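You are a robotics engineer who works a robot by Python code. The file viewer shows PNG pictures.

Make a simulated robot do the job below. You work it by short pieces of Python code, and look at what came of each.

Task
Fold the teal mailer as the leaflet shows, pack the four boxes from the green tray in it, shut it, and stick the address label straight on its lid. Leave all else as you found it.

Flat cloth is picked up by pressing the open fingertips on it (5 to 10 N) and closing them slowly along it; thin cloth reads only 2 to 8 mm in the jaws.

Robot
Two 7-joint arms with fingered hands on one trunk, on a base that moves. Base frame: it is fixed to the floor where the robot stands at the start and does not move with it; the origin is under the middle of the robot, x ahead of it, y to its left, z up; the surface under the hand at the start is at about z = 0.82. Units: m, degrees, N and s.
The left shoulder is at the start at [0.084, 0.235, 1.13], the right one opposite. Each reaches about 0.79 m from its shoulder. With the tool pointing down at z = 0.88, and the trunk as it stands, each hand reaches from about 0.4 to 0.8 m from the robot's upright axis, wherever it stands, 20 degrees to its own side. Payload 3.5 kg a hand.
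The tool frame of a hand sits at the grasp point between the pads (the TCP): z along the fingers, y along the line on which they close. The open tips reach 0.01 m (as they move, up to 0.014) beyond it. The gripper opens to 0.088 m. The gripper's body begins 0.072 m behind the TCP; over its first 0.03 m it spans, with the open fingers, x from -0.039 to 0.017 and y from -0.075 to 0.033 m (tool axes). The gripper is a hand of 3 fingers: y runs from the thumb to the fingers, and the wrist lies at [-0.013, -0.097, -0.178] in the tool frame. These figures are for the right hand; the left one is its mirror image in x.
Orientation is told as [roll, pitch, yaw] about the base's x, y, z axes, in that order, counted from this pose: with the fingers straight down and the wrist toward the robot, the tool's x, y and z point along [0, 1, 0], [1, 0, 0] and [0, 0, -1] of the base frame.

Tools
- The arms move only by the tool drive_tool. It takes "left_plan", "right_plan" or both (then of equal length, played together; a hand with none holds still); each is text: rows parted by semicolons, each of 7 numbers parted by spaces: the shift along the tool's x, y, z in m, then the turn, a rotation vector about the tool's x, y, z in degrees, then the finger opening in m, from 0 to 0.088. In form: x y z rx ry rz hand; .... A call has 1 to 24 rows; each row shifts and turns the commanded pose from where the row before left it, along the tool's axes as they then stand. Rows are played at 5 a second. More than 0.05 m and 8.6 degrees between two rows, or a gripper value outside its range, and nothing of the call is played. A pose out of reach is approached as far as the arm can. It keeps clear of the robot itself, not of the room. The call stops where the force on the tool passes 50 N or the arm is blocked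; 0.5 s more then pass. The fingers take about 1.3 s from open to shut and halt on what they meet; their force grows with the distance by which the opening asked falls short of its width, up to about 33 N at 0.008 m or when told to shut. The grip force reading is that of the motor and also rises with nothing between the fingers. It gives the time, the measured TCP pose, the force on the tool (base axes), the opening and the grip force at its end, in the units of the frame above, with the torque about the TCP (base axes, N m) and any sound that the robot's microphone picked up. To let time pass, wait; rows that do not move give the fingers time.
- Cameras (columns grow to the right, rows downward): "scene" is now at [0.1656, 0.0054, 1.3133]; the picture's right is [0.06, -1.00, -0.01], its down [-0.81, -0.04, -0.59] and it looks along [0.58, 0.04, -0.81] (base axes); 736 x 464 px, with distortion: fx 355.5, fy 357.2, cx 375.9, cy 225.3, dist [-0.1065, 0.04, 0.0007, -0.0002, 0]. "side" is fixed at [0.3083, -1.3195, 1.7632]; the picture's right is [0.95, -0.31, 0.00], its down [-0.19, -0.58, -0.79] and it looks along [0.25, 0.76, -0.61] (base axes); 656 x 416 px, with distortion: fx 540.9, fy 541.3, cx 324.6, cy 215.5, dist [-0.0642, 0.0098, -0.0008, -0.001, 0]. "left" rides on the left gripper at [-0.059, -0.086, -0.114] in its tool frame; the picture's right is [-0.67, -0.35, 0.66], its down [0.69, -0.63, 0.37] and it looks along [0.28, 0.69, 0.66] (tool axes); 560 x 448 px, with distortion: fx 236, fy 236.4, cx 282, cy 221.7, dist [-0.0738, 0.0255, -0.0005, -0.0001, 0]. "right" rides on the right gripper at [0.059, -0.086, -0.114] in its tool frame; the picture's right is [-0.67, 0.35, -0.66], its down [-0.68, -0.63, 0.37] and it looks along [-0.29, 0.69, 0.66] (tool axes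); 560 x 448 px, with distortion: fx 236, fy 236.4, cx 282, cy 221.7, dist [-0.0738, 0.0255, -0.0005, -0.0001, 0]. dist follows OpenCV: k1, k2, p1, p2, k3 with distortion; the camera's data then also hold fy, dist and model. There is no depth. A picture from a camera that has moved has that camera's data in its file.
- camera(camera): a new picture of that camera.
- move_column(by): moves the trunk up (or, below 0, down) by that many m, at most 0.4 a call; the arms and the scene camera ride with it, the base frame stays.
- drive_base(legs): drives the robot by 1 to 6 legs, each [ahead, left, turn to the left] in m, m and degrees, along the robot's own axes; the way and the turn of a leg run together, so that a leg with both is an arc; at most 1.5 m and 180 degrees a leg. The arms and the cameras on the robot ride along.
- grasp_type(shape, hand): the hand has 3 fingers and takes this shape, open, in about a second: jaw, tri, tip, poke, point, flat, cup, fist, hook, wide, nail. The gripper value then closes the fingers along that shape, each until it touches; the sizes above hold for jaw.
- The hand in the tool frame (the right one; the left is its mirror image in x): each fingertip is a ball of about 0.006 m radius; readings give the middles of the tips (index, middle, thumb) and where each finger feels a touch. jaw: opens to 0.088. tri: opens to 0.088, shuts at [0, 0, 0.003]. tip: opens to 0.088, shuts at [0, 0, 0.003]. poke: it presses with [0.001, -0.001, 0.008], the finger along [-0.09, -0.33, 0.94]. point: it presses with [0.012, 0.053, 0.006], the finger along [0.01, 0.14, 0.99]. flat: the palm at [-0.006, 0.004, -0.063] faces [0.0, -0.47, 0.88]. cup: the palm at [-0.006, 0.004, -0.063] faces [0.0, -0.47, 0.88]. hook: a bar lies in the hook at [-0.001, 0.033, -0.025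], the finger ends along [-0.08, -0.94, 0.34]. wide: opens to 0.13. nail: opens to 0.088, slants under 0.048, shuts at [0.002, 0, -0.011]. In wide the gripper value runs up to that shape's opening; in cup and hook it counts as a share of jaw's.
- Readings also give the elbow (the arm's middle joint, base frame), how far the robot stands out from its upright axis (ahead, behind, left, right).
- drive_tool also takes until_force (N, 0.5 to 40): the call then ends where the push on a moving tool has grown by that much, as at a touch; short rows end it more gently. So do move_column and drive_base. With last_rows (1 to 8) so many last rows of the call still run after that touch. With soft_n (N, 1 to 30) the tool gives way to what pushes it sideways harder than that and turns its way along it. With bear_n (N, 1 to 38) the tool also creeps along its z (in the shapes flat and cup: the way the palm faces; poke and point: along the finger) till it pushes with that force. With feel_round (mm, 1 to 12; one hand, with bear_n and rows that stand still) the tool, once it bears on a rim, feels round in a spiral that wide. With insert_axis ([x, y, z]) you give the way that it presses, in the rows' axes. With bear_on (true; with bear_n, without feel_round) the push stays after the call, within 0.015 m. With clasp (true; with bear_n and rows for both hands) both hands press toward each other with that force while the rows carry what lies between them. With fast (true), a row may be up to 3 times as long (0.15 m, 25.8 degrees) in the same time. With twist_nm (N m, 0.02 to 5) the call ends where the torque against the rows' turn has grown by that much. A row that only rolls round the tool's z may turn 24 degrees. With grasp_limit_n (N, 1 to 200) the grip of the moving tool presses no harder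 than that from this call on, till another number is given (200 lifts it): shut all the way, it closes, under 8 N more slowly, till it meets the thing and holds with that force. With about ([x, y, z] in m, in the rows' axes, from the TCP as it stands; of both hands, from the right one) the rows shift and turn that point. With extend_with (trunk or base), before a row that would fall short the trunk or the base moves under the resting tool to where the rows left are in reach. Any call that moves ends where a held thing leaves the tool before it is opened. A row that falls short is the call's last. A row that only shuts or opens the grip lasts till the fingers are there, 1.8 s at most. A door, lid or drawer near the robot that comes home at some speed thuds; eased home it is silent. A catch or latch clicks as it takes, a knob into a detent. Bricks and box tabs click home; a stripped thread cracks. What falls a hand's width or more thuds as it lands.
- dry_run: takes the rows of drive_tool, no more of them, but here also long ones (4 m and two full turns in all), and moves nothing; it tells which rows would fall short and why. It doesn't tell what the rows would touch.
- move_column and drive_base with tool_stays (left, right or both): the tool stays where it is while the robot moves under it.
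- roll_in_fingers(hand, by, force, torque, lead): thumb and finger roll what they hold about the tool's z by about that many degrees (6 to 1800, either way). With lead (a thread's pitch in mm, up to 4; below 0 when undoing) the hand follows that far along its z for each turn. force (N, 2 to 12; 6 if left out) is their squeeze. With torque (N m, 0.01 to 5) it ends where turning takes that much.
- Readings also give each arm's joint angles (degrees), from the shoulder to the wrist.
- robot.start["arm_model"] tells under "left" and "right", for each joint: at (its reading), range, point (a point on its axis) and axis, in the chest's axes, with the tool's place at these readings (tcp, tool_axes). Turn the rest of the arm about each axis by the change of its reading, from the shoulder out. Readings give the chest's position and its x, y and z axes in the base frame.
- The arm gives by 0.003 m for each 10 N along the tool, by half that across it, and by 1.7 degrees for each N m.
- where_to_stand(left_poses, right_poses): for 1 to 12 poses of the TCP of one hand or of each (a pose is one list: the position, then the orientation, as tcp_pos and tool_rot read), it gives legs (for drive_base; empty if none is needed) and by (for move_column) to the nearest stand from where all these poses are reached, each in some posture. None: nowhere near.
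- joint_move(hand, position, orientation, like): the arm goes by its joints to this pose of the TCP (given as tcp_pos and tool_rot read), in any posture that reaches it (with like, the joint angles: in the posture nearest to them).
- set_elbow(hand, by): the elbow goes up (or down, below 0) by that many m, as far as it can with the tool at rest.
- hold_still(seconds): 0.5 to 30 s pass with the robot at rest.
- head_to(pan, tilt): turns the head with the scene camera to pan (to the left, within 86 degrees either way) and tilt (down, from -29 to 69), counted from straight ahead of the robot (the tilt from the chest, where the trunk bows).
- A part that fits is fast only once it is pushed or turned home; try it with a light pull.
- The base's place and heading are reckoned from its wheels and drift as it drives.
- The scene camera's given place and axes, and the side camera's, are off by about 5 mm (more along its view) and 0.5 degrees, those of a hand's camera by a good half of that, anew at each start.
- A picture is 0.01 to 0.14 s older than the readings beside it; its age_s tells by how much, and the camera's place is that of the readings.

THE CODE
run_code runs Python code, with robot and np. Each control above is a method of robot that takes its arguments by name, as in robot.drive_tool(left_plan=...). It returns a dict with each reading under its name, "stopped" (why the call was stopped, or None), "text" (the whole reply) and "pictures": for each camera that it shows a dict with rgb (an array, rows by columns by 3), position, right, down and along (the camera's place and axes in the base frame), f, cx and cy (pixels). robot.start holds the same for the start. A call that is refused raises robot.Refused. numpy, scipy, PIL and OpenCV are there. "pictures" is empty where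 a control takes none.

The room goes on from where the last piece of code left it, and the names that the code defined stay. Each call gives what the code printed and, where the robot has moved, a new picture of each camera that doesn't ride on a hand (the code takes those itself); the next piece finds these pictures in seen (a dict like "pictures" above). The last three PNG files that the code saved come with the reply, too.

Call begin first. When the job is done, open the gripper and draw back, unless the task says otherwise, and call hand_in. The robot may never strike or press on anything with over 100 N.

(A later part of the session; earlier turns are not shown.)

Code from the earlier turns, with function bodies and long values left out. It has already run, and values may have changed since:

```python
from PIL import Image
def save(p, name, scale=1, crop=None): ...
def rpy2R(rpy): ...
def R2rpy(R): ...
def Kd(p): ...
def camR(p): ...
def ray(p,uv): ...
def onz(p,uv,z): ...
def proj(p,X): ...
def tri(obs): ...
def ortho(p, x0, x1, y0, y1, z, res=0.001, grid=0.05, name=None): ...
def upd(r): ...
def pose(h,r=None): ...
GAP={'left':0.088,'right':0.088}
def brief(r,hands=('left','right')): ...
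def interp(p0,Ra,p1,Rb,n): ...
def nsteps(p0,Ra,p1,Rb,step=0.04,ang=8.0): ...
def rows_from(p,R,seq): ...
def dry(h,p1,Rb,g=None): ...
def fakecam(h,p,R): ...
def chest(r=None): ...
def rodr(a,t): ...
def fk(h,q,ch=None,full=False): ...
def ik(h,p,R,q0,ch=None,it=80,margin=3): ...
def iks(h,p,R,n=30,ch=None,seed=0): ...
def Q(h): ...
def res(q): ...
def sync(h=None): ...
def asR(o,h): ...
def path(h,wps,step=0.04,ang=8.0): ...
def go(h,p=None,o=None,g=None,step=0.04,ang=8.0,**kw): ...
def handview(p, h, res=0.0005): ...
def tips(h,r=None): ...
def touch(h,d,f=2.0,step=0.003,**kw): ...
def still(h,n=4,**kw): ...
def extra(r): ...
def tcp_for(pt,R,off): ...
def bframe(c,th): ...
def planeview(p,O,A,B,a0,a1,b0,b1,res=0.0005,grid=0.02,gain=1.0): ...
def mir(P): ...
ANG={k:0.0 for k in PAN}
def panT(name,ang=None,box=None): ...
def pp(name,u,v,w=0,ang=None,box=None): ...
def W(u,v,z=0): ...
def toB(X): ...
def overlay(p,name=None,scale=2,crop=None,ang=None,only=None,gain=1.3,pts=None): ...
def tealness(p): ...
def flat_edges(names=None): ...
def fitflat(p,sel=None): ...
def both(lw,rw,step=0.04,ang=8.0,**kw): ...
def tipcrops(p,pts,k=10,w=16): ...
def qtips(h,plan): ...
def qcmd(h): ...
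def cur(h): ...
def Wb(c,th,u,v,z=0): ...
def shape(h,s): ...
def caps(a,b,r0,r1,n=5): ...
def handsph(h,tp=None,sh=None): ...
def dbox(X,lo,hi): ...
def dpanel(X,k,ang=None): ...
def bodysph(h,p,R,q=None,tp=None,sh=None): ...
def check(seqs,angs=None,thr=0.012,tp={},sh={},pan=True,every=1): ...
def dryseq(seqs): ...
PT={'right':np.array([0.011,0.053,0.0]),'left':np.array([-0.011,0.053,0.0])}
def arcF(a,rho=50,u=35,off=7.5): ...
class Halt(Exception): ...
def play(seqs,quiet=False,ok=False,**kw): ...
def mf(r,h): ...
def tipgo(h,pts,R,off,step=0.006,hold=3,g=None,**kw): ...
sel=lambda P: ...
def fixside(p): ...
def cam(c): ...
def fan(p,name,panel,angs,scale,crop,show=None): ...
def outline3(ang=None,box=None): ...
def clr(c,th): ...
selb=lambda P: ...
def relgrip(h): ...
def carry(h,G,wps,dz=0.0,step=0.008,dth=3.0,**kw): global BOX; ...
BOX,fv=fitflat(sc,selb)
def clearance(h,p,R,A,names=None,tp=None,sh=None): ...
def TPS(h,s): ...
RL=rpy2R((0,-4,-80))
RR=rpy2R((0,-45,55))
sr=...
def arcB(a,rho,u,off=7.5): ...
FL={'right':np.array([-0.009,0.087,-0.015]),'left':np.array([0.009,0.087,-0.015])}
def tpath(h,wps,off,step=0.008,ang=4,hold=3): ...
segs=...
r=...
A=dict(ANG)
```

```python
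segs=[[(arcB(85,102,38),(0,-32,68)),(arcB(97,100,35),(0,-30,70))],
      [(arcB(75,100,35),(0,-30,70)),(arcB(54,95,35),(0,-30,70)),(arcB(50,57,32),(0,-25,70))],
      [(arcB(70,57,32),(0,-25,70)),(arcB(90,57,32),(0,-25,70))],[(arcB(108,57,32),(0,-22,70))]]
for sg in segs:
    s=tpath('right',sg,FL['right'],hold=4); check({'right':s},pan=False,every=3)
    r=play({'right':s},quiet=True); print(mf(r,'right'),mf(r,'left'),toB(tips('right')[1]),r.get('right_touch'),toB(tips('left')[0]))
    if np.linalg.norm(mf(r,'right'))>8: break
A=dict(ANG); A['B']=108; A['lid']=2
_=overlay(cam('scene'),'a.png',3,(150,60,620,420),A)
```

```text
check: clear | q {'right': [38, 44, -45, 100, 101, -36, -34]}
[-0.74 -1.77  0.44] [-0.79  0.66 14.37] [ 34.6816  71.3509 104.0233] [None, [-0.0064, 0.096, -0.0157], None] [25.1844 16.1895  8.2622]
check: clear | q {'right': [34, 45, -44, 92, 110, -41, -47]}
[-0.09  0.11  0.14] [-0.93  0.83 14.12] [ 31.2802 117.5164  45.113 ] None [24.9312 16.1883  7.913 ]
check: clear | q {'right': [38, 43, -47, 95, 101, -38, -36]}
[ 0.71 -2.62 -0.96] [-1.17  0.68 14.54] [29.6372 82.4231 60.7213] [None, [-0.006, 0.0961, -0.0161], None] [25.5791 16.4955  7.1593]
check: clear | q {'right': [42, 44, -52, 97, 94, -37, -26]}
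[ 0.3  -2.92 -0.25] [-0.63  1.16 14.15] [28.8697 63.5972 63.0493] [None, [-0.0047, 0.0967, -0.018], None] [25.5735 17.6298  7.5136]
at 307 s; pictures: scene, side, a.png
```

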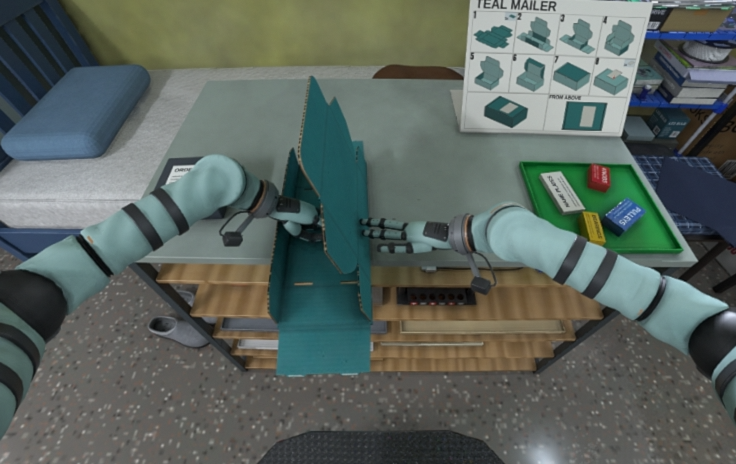

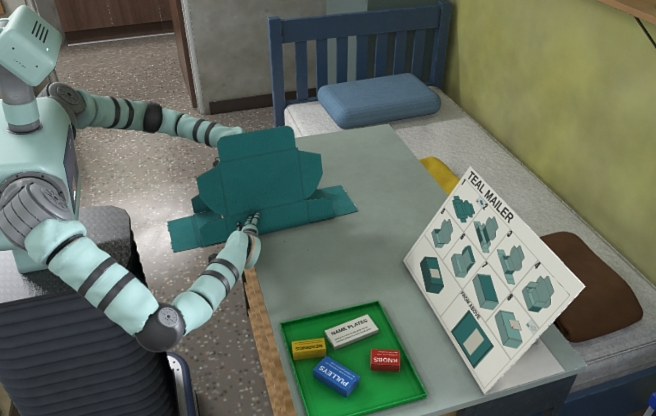

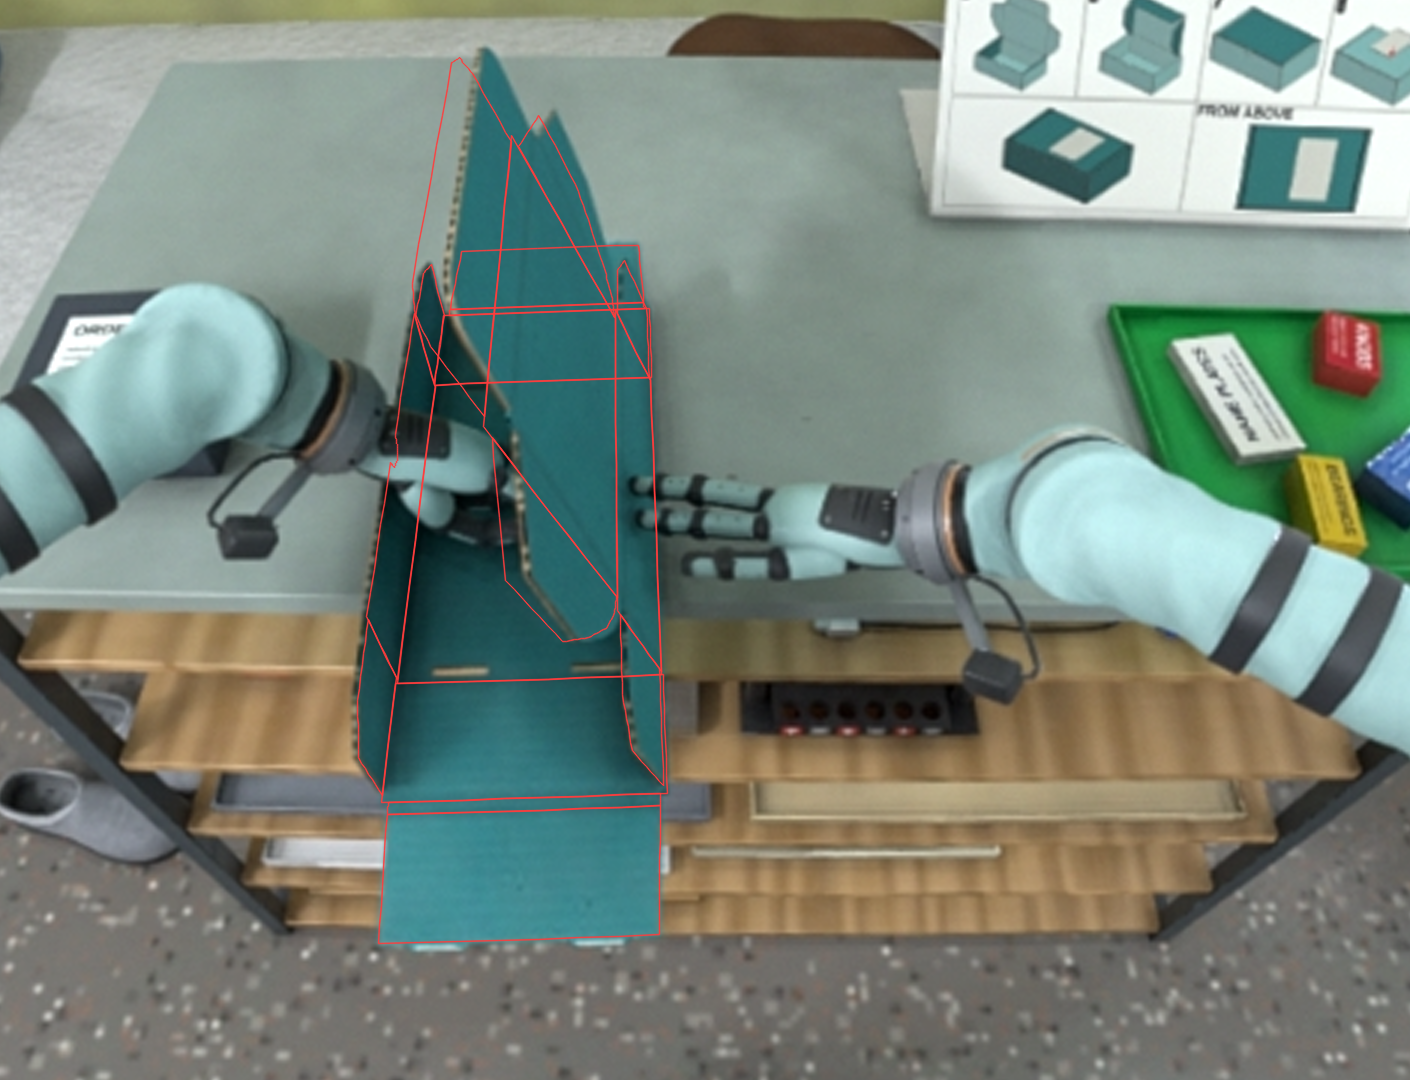

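```python
for sg in [[(arcB(115,53,32),(0,-22,70))],[(arcB(122,52,32),(0,-22,70))]]:
    s=tpath('right',sg,FL['right'],step=0.004,hold=4)
    r=play({'right':s},quiet=True); print(mf(r,'right'),mf(r,'left'),toB(tips('right')[1]),r.get('right_touch'),toB(tips('left')[0]))
    if np.linalg.norm(mf(r,'right'))>8: break
A=dict(ANG); A['B']=122; A['lid']=0
i1=overlay(cam('scene'),None,3,(220,60,440,380),A)
s=tpath('right',[(arcB(a,53,32),(0,-22,70)) for a in (105,90,75,65)],FL['right'],step=0.006,hold=6); r=play({'right':s},quiet=True)
A['B']=88
i2=overlay(cam('scene'),None,3,(220,60,440,380),A)
Image.fromarray(np.hstack([i1,i2])).save('a.png')
```

```text
[-0.02 -2.42  2.  ] [-0.6   1.62 14.29] [31.0321 61.9569 56.7341] [None, [-0.0058, 0.0956, -0.0159], None] [25.5681 16.1196  6.3616]
[-0.08 -2.05  2.4 ] [-0.06  0.45 13.97] [30.4619 53.8927 52.9013] [None, [-0.0062, 0.0949, -0.0142], None] [24.4807 16.5851  7.584 ]
at 314 s; pictures: scene, side, a.png
```

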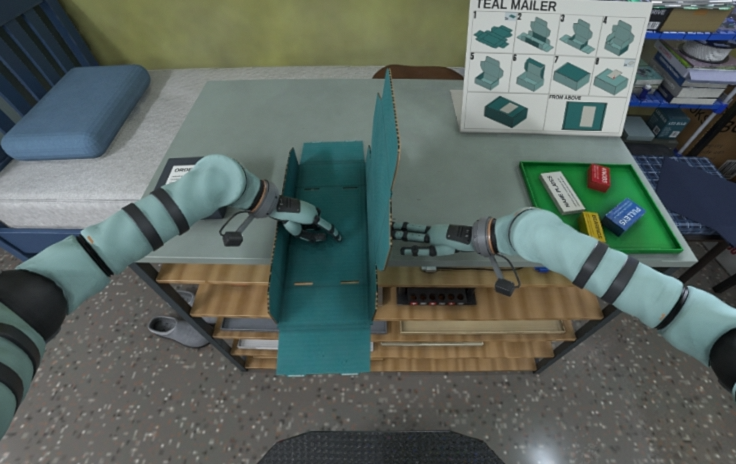

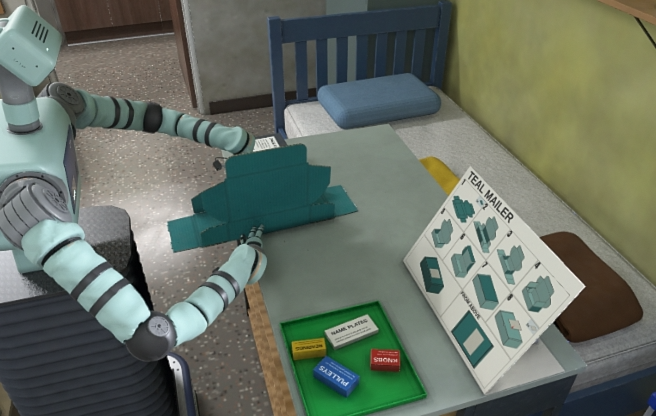

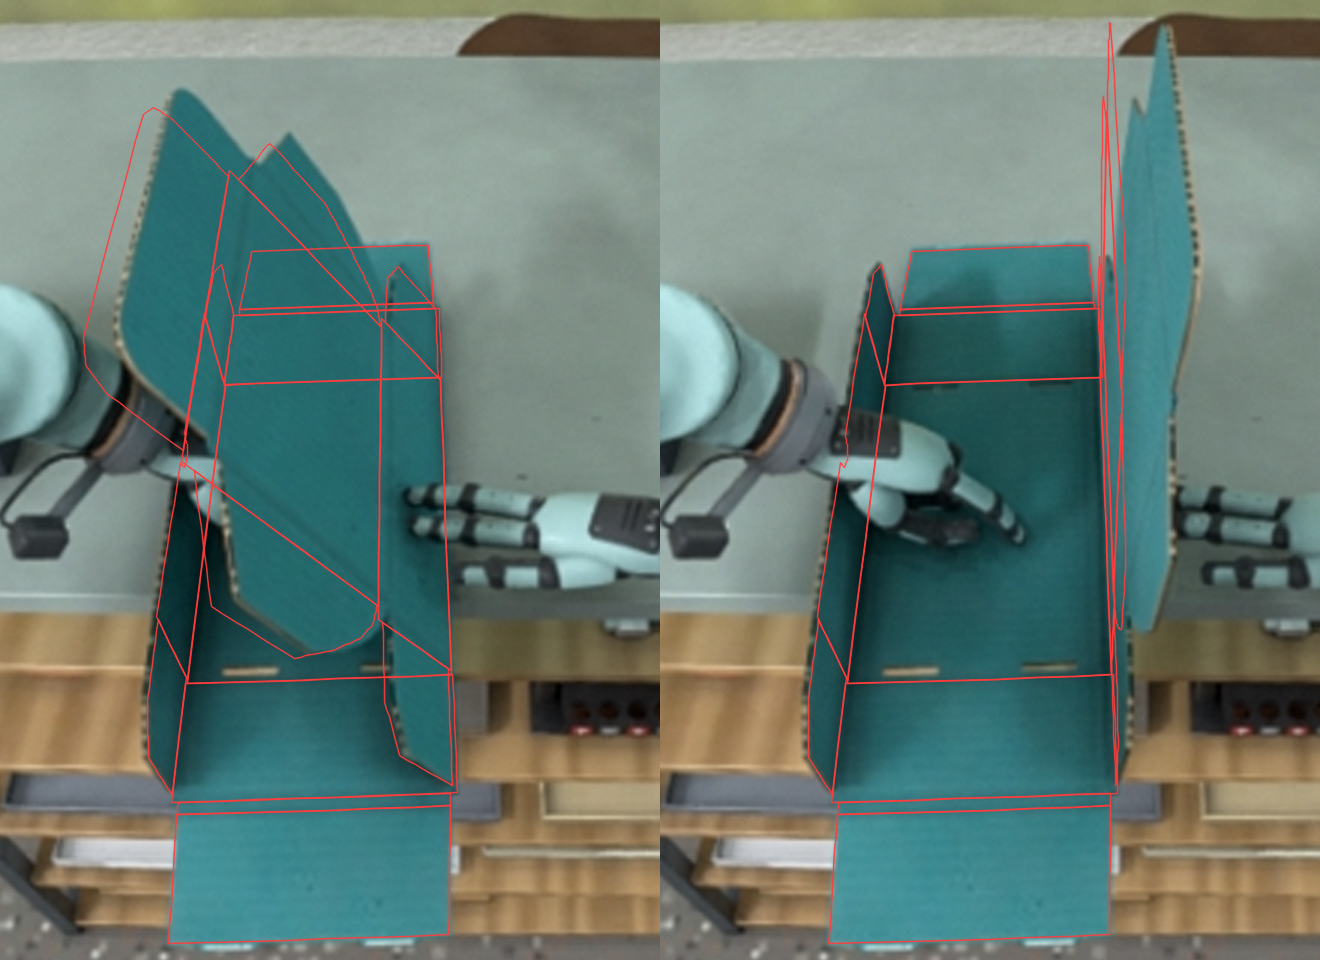

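```python
s=tpath('right',[(arcB(a,52,32),(0,-22,70)) for a in (80,95,110,120)],FL['right'],step=0.006,hold=1); r=play({'right':s},quiet=True)
s=tpath('right',[(arcB(128,52,32),(0,-22,70))],FL['right'],step=0.003,hold=4); r=play({'right':s},quiet=True); print(mf(r,'right'),mf(r,'left'),toB(tips('right')[1]))
A['B']=124
i1=overlay(cam('scene'),None,3,(220,60,440,380),A)
s=tpath('right',[(arcB(a,53,32),(0,-22,70)) for a in (112,97,82,65)],FL['right'],step=0.006,hold=6); r=play({'right':s},quiet=True)
A['B']=88
i2=overlay(cam('scene'),None,3,(220,60,440,380),A)
Image.fromarray(np.hstack([i1,i2])).save('a.png')
```

```text
[ 0.21 -2.7   1.39] [-0.47  1.66 14.43] [29.7387 50.7768 49.6233]
at 322 s; pictures: scene, side, a.png
```

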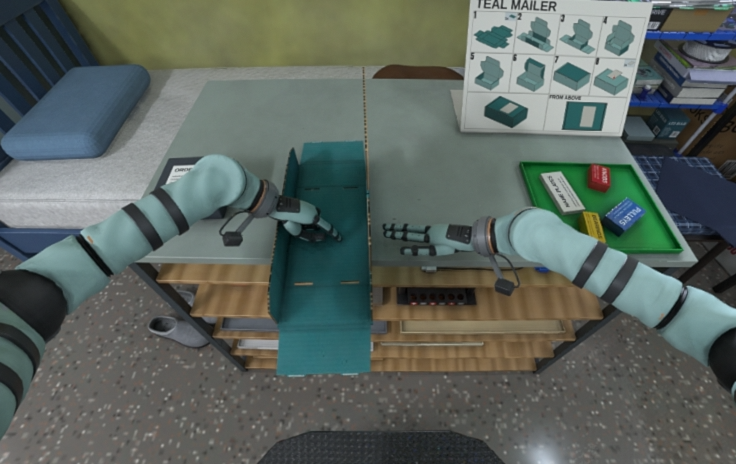

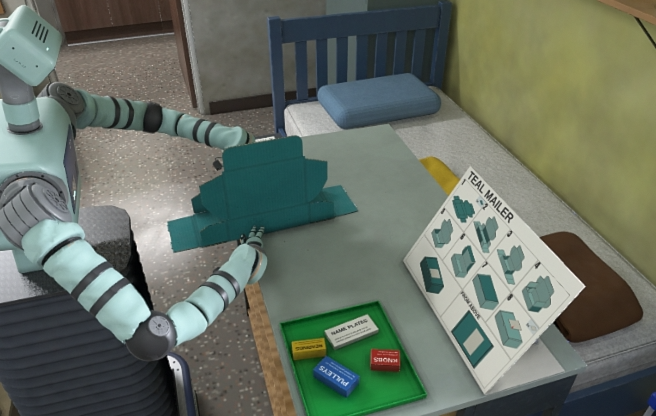

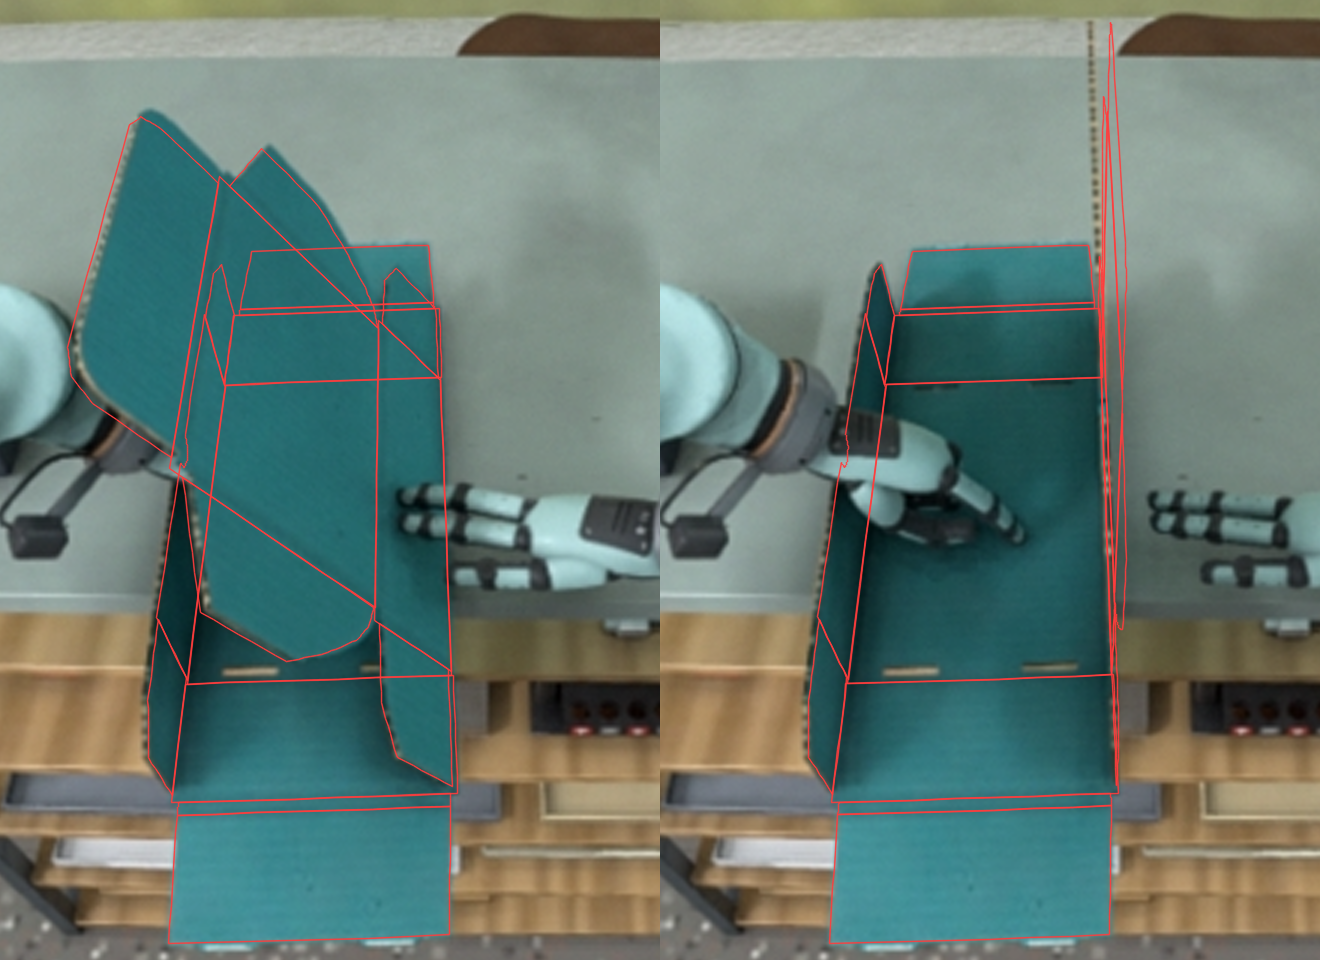

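```python
ANG['B']=90.5; ANG['lid']=0
r=go('right',cur('right')[0]+[-0.05,-0.05,0.02],quiet=True)
shape('right','point')
def arcE(b,su,sv,rho=50,z=28,off=7.5):
    b=np.radians(b); return W(su*(114.5+rho*np.cos(b)+off*np.sin(b)),sv*(76-rho*np.sin(b)+off*np.cos(b)),z)
def earseq(h,name,su,sv,wps,off,rho=50,z=28,step=0.007):
    """wps: [(beta,rpy)]"""
    seq=[];angs=[]
    for (b0,o0),(b1,o1) in zip(wps[:-1],wps[1:]):
        n=max(1,int(np.ceil(max(abs(np.radians(b1-b0))*rho/1000/step,np.abs(np.array(o1)-o0).max()/5))))
        for t in np.arange(1,n+1)/n:
            b=b0+(b1-b0)*t; R=rpy2R(np.array(o0)+(np.array(o1)-o0)*t); seq.append((tcp_for(arcE(b,su,sv,rho,z),R,off),R,GAP[h]))
            A=dict(ANG); A[name]=max(b,ANG[name]); angs.append(A)
    return seq,angs
wps=[(-20,(0,-25,60)),(0,(0,-25,58)),(45,(0,-25,42)),(90,(0,-25,25)),(124,(0,-25,15))]
se,ae=earseq('right','eBR',1,1,wps,PT['right'])
s0_=tpath('right',[(arcE(-20,1,1),wps[0][1])],PT['right'],step=0.02,hold=0)
check({'right':s0_+se},[ANG]*len(s0_)+ae); dryseq({'right':s0_+se})
```

```text
check: right/indextip/eBR -2mm@7, right/index/eBR 2mm@24, right/middle/dR 4mm@24, right/palm/dR 8mm@24, right/middle/eBR 8mm@24, right/middle/B 9mm@24 | q {'right': [-5, -11, -38, 112, -18, -58, 33]}
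every row is in reach
at 324 s; pictures: scene, side
```

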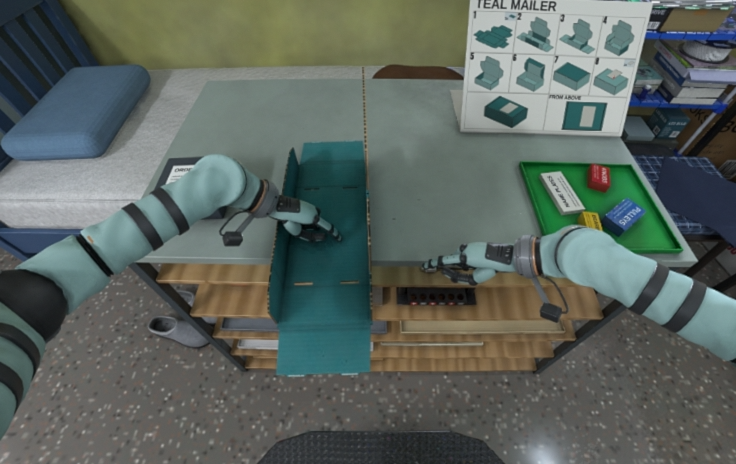

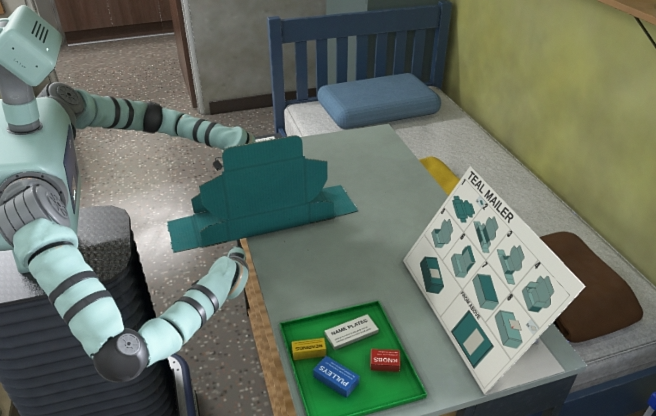

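```python
wps=[(-20,(0,-28,60)),(0,(0,-28,58)),(45,(0,-28,40)),(80,(0,-28,25))]
se,ae=earseq('right','eBR',1,1,wps,PT['right'],z=25)
s0_=tpath('right',[(arcE(-20,1,1,z=25),wps[0][1])],PT['right'],step=0.02,hold=0)
r=play({'right':s0_+se+[se[-1]]*4},quiet=True); print(mf(r,'right'),toB(tips('right')[0]),r.get('right_touch'))
A=dict(ANG); A['eBR']=80; i1=overlay(cam('scene'),None,4,(250,180,420,380),A)
if np.linalg.norm(mf(r,'right'))<4:
    wps=[(80,(0,-28,25)),(100,(0,-28,15)),(124,(0,-28,8))]
    se,ae=earseq('right','eBR',1,1,wps,PT['right'],z=25,step=0.005)
    r=play({'right':se+[se[-1]]*4},quiet=True); print(mf(r,'right'),toB(tips('right')[0]),r.get('right_touch'))
    A['eBR']=124; i2=overlay(cam('right'),None,2,(100,0,500,400),A)
    r=play({'right':tpath('right',[(W(150,25,30),(0,-28,10)),(W(190,110,60),(0,-28,45))],PT['right'],step=0.012)},quiet=True)
    A['eBR']=90; i3=overlay(cam('scene'),None,4,(250,180,420,380),A)
    Image.fromarray(np.hstack([i1,i3])).save('a.png'); Image.fromarray(i2).save('b.png')
else: Image.fromarray(i1).save('a.png')
```

```text
[-0.9   0.08  0.09] [130.2971  28.1215  25.3122] [[0.0081, 0.059, 0.0047], None, None]
[-0.94  0.26 -0.21] [92.0442 31.0417 25.0553] [[0.0093, 0.0595, 0.0043], None, None]
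at 338 s; pictures: scene, side, a.png, b.png
```

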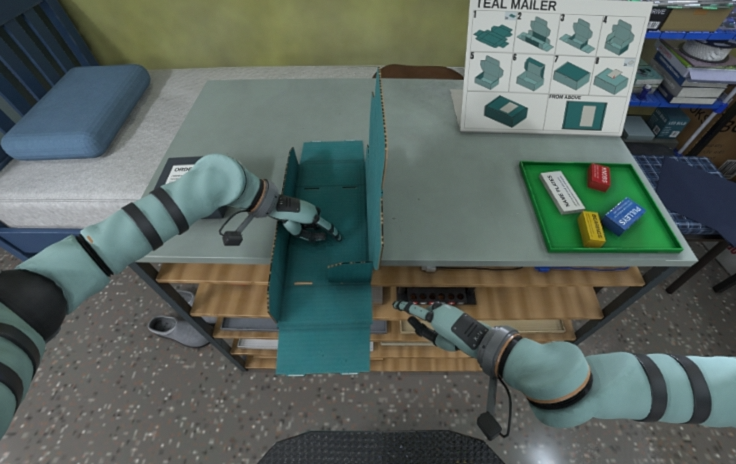

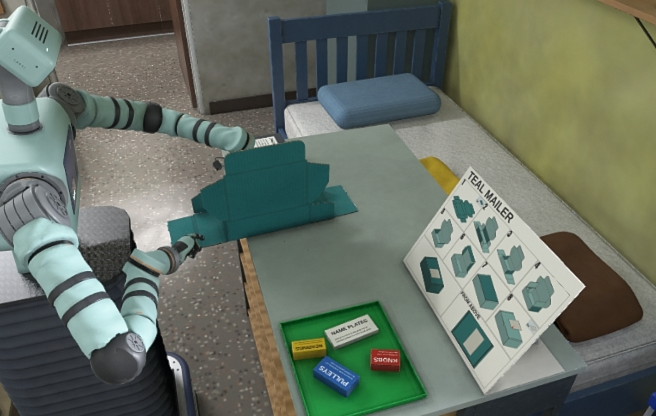

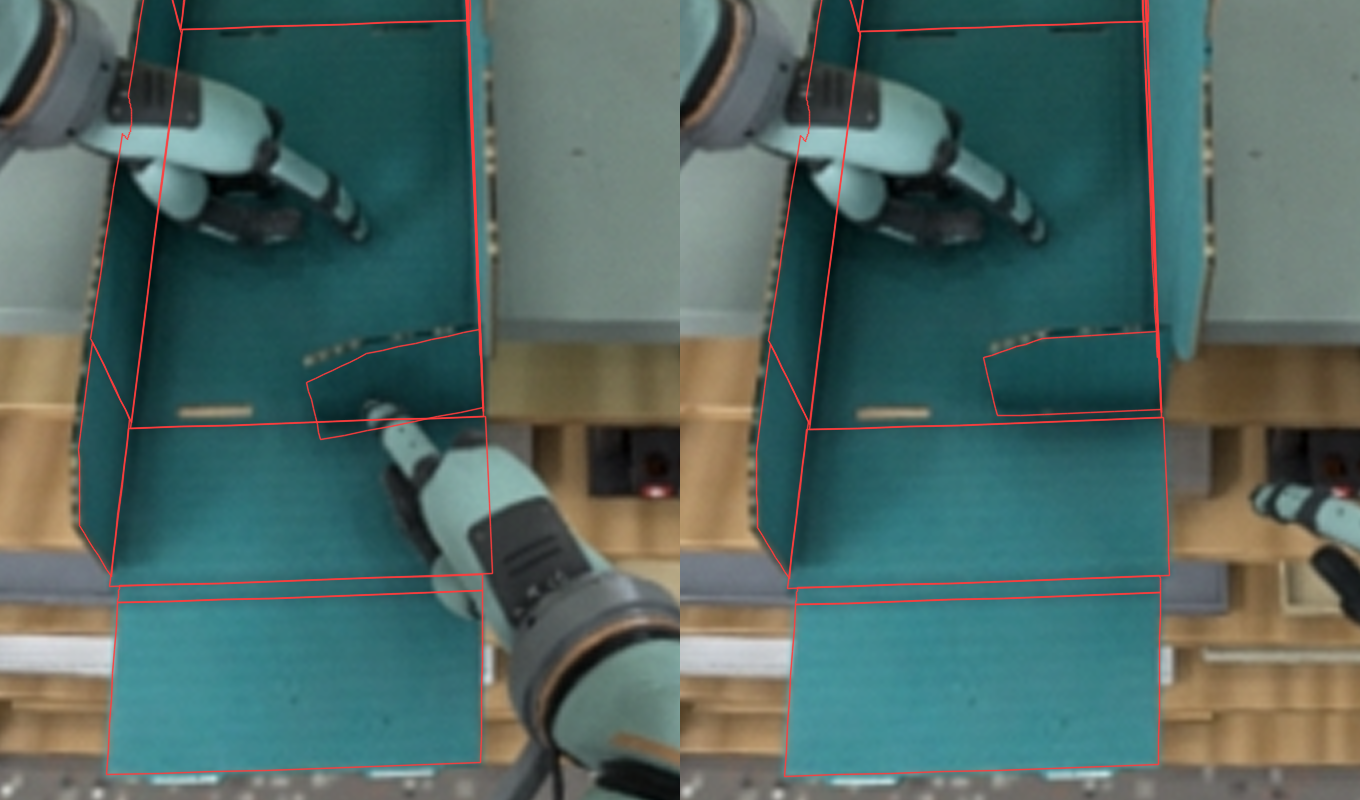

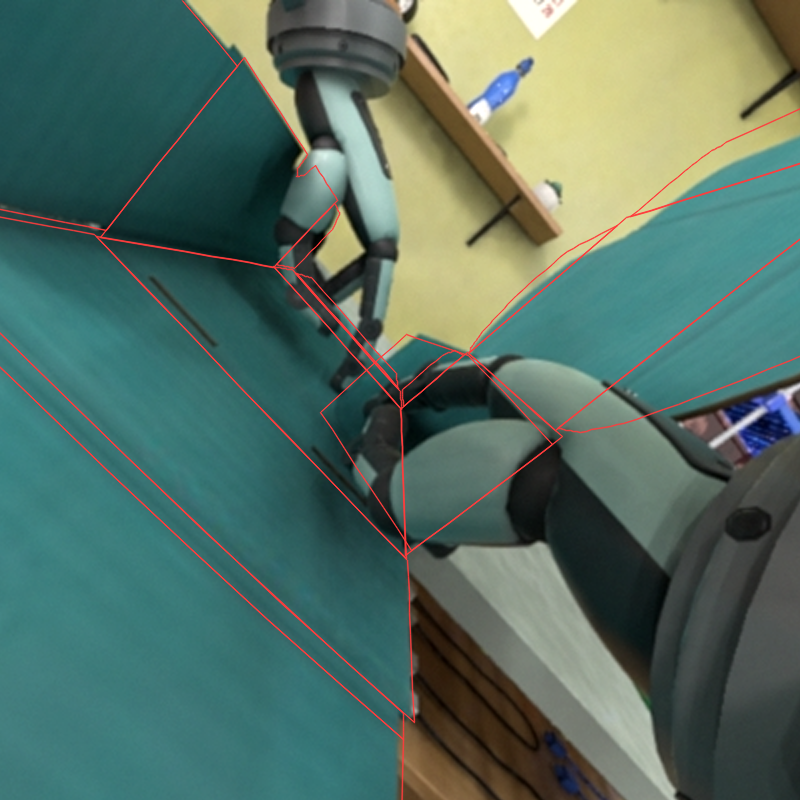

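```python
ANG['eBR']=91; ANG['B']=87
r=go('right',(0.38,-0.50,0.98),(0,-20,50),quiet=True)
sync('left'); r=go('left',cur('left')[0]+[0,-0.003,0.03],step=0.015,quiet=True)
r=go('left',cur('left')[0]+[0,0.02,0.10],(0,0,-88),quiet=True)
shape('left','jaw')
sels=lambda P:(np.abs(P[:,0])>186)&(np.abs(P[:,1])<76)
sc=cam('scene'); b2,fv=fitflat(sc,sels); print(b2,fv,BOX)
RL=rpy2R((0,0,BOX['th']))
r=play({'left':path('left',[(W(-35,-77,120),RL,0.045),(W(-35,-77,50),RL,0.045)],step=0.02)},quiet=True)
r=play({'left':[(*cur('left'),g) for g in (0.03,0.02,0.012,0.006,0.0,0.0,0.0,0.0)]},grasp_limit_n=12)
sc=cam('scene'); BOX,fv=fitflat(sc,sels); print(BOX,fv)
TP2=[((0.512,-0.11),-72),((0.505,-0.145),-55),((0.50,-0.175),-38),((0.495,-0.185),-20),((0.49,-0.185),-1)]
for c,th in TP2: print(c,th,clr(c,th))
_=overlay(sc,'a.png',3,(150,60,620,420))
```

```text
{'c': array([ 0.5175, -0.0813]), 'th': np.float64(-87.7862246970223)} -0.24812397360801697 {'c': array([ 0.5179, -0.0852]), 'th': np.float64(-87.58481997651086)}
t=349.0 stopped=stopped in row 4 (left hand): the held thing left the tool; the commanded pose is now the measured one
 L p=[0.5495, -0.006, 0.8685] rot=[-0.2, 0.0, -87.8] F=[-0.3, -0.2, 0.1] T=[-0.03, -0.02, -0.01] gap=0.0111 gf=12.1
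  >> left_mean force: [-0.1, 0.03, -0.11]
  >> left_touch: [[-0.0048, 0.0035, 0.0012], [0.0084, 0.0047, 0.0018], [-0.0017, 0.0006, 0.0005]]
  >> right_mean force: [-0.15, 0.06, -0.08]
  >> left joints allow a turn about the tool's z of: [40.0, -150.0]
  >> stopped in row 4 (left hand): the held thing left the tool; the commanded pose is now the measured one
Traceback (most recent call last):
  File "code56", line 11, in <module>
    r=play({'left':[(*cur('left'),g) for g in (0.03,0.02,0.012,0.006,0.0,0.0,0.0,0.0)]},grasp_limit_n=12)
  File "code34", line 7, in play
    if r['stopped'] is not None and not ok and 'until_force' not in kw: raise Halt('stopped')
                                                                        ^^^^^^^^^^^^^^^^^^^^^
Halt: stopped
at 349 s; pictures: scene, side
```

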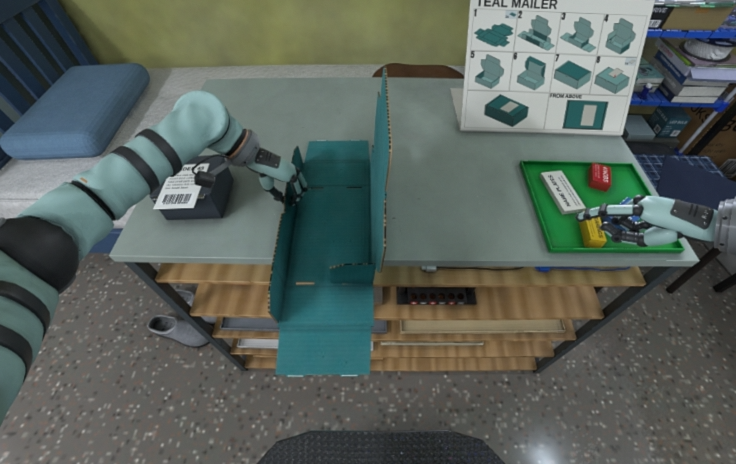

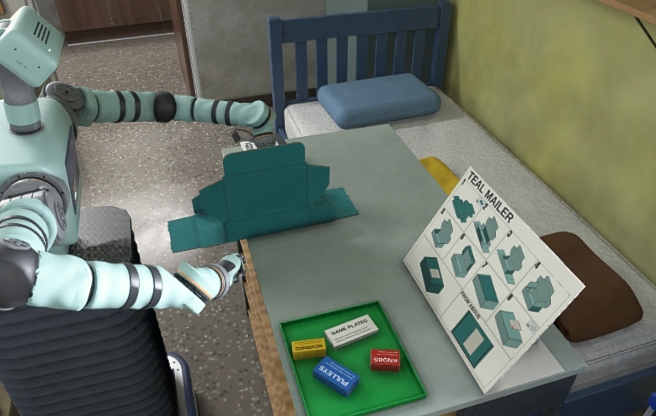

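```python
r=play({'left':[(*cur('left'),0.0)]*4},grasp_limit_n=12,ok=True)
sc=cam('scene'); BOX,fv=fitflat(sc,sels); print(BOX,fv)
TP2=[((0.512,-0.11),-75),((0.505,-0.14),-60),((0.50,-0.17),-45),((0.50,-0.185),-30)]
for wp in TP2:
    r=carry('left',relgrip('left'),[wp],dz=0.0003,step=0.005,dth=2,quiet=True); r=still('left',4)
    sc=cam('scene'); BOX,fv=fitflat(sc,sels); print(BOX,fv,clr(BOX['c'],BOX['th']),mf(r,'left'),r['left_tool_rot'],r.get('left_touch'))
    if fv>-0.12 or abs(BOX['th']-wp[1])>12: break
_=overlay(sc,'a.png',3,(150,30,620,400))
```

```text
t=350.0 stopped=None
 L p=[0.5496, -0.0061, 0.8686] rot=[-0.2, -0.1, -87.8] F=[-0.3, 0.1, 0.8] T=[-0.01, -0.03, -0.04] gap=0.0065 gf=11.3
  >> left_mean force: [-0.22, -0.04, 0.14]
  >> left_touch: [[-0.0057, 0.0037, 0.0036], [0.0085, 0.0051, 0.003], [0.0005, 0.001, 0.0003]]
  >> right_mean force: [0.06, -0.2, 0.04]
  >> left joints allow a turn about the tool's z of: [40.0, -150.0]
{'c': array([ 0.5172, -0.092 ]), 'th': np.float64(-89.10895388313884)} -0.2589448094367981
check: clear | q {'left': [58, 49, -52, 81, 113, -69, -24]}
{'c': array([ 0.505 , -0.1082]), 'th': np.float64(-79.5160925969711)} -0.2624239921569824 {'dispenser': 124, 'tray': 293, 'leaflet': 258} [-0.41 -0.3  -0.08] [-0.3, -0.1, -73.9] [[-0.0045, 0.0034, 0.0022], [0.0104, 0.0051, 0.0029], [0.001, 0.0009, 0.001]]
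check: clear | q {'left': [56, 53, -56, 99, 86, -59, 15]}
{'c': array([ 0.5035, -0.1414]), 'th': np.float64(-60.904446875263176)} -0.2418413907289505 {'dispenser': 87, 'tray': 210, 'leaflet': 278} [-0.14 -0.15  0.09] [0.1, -0.1, -54.1] [[-0.004, 0.0032, 0.002], [0.0087, 0.005, 0.003], [-0.0012, 0.0011, 0.002]]
check: clear | q {'left': [55, 49, -57, 110, 66, -70, 52]}
{'c': array([ 0.5002, -0.1696]), 'th': np.float64(-44.27170985852246)} -0.20585967600345612 {'dispenser': 58, 'tray': 125, 'leaflet': 285} [-0.05 -0.34  0.04] [-0.2, 0.1, -38.3] [[-0.003, 0.0036, 0.003], [0.0096, 0.0047, 0.0029], [-0.0013, 0.0009, 0.0008]]
check: clear | q {'left': [54, 43, -58, 115, 59, -87, 80]}
{'c': array([ 0.5003, -0.1875]), 'th': np.float64(-30.400375821902134)} -0.1980043202638626 {'dispenser': 51, 'tray': 53, 'leaflet': 281} [-0.35 -0.2  -0.24] [-0.1, 0.0, -24.1] [[-0.0047, 0.0045, 0.0024], [0.0091, 0.0048, 0.003], [-0.0012, 0.0011, 0.0012]]
at 362 s; pictures: scene, side, a.png
```

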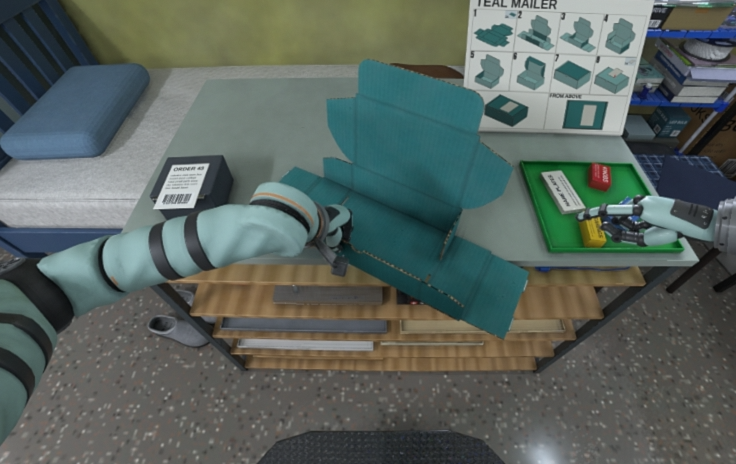

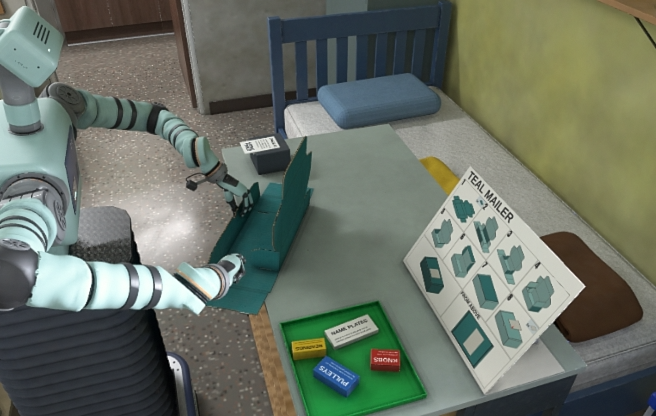

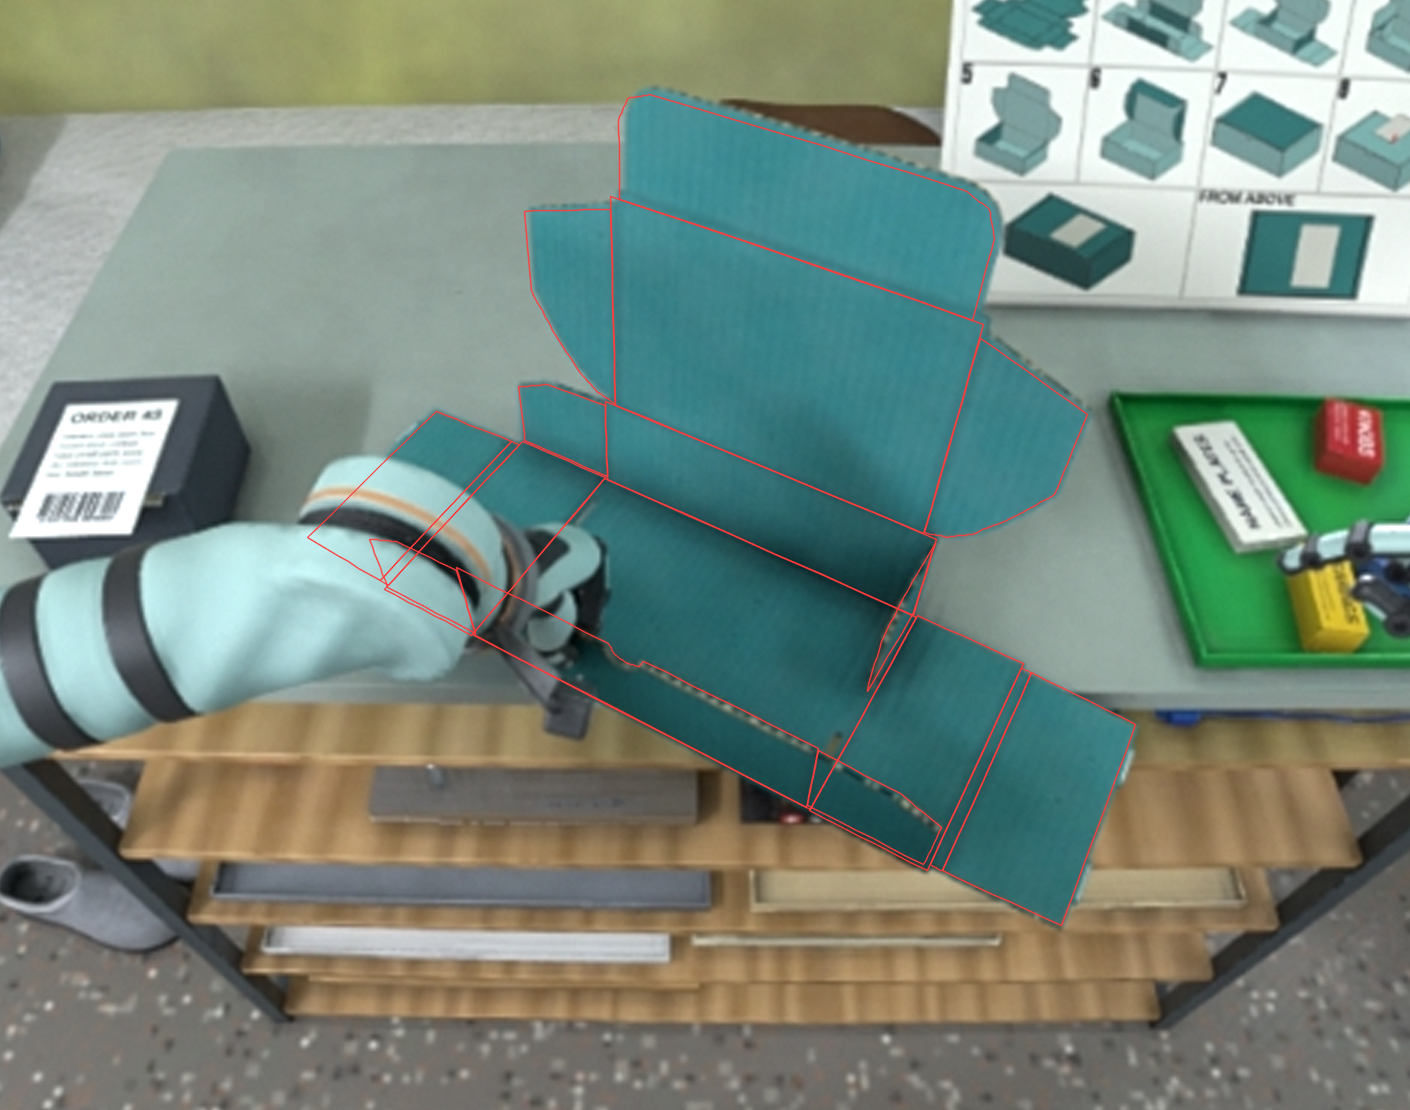

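```python
for wp in [((0.50,-0.187),-15),((0.492,-0.186),-1)]:
    r=carry('left',relgrip('left'),[wp],dz=0.0003,step=0.005,dth=2,quiet=True); r=still('left',4)
    sc=cam('scene'); BOX,fv=fitflat(sc,sels); print(BOX,fv,clr(BOX['c'],BOX['th']),mf(r,'left'),r['left_tool_rot'],r.get('left_touch'))
    assert abs(BOX['th']-wp[1])<8
r=play({'left':[(*cur('left'),g) for g in (0.015,0.03,0.04,0.04)]},quiet=True,ok=True)
r=go('left',cur('left')[0]+[0,0,0.06],g=0.04,quiet=True)
r=go('left',(0.42,0.10,1.0),(0,-10,-40),quiet=True)
sc=cam('scene'); BOX,fv=fitflat(sc,sels); print(BOX,fv)
_=overlay(sc,'a.png',3,(150,30,620,400))
```

```text
check: clear | q {'left': [54, 35, -60, 117, 58, -108, 105]}
{'c': array([ 0.5005, -0.1874]), 'th': np.float64(-14.402465680741113)} -0.20447905361652374 {'dispenser': 54, 'tray': 36, 'leaflet': 264} [-0.09 -0.34 -0.16] [0.0, 0.3, -8.7] [[-0.0054, 0.0029, 0.0029], [0.0094, 0.0057, 0.003], [-0.0012, 0.0007, 0.0014]]
check: clear | q {'left': [53, 27, -61, 117, 64, -129, 129]}
{'c': array([ 0.4914, -0.1877]), 'th': np.float64(-1.1484276071564572)} -0.18850381672382355 {'dispenser': 52, 'tray': 44, 'leaflet': 243} [ 0.   -0.17 -0.12] [-0.1, 0.0, 4.9] [[-0.0052, 0.0032, 0.0029], [0.0085, 0.0056, 0.0031], [-0.0011, 0.0009, 0.0007]]
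{'c': array([ 0.492 , -0.1871]), 'th': np.float64(-1.5659114804213001)} -0.26359373331069946
at 374 s; pictures: scene, side, a.png
```

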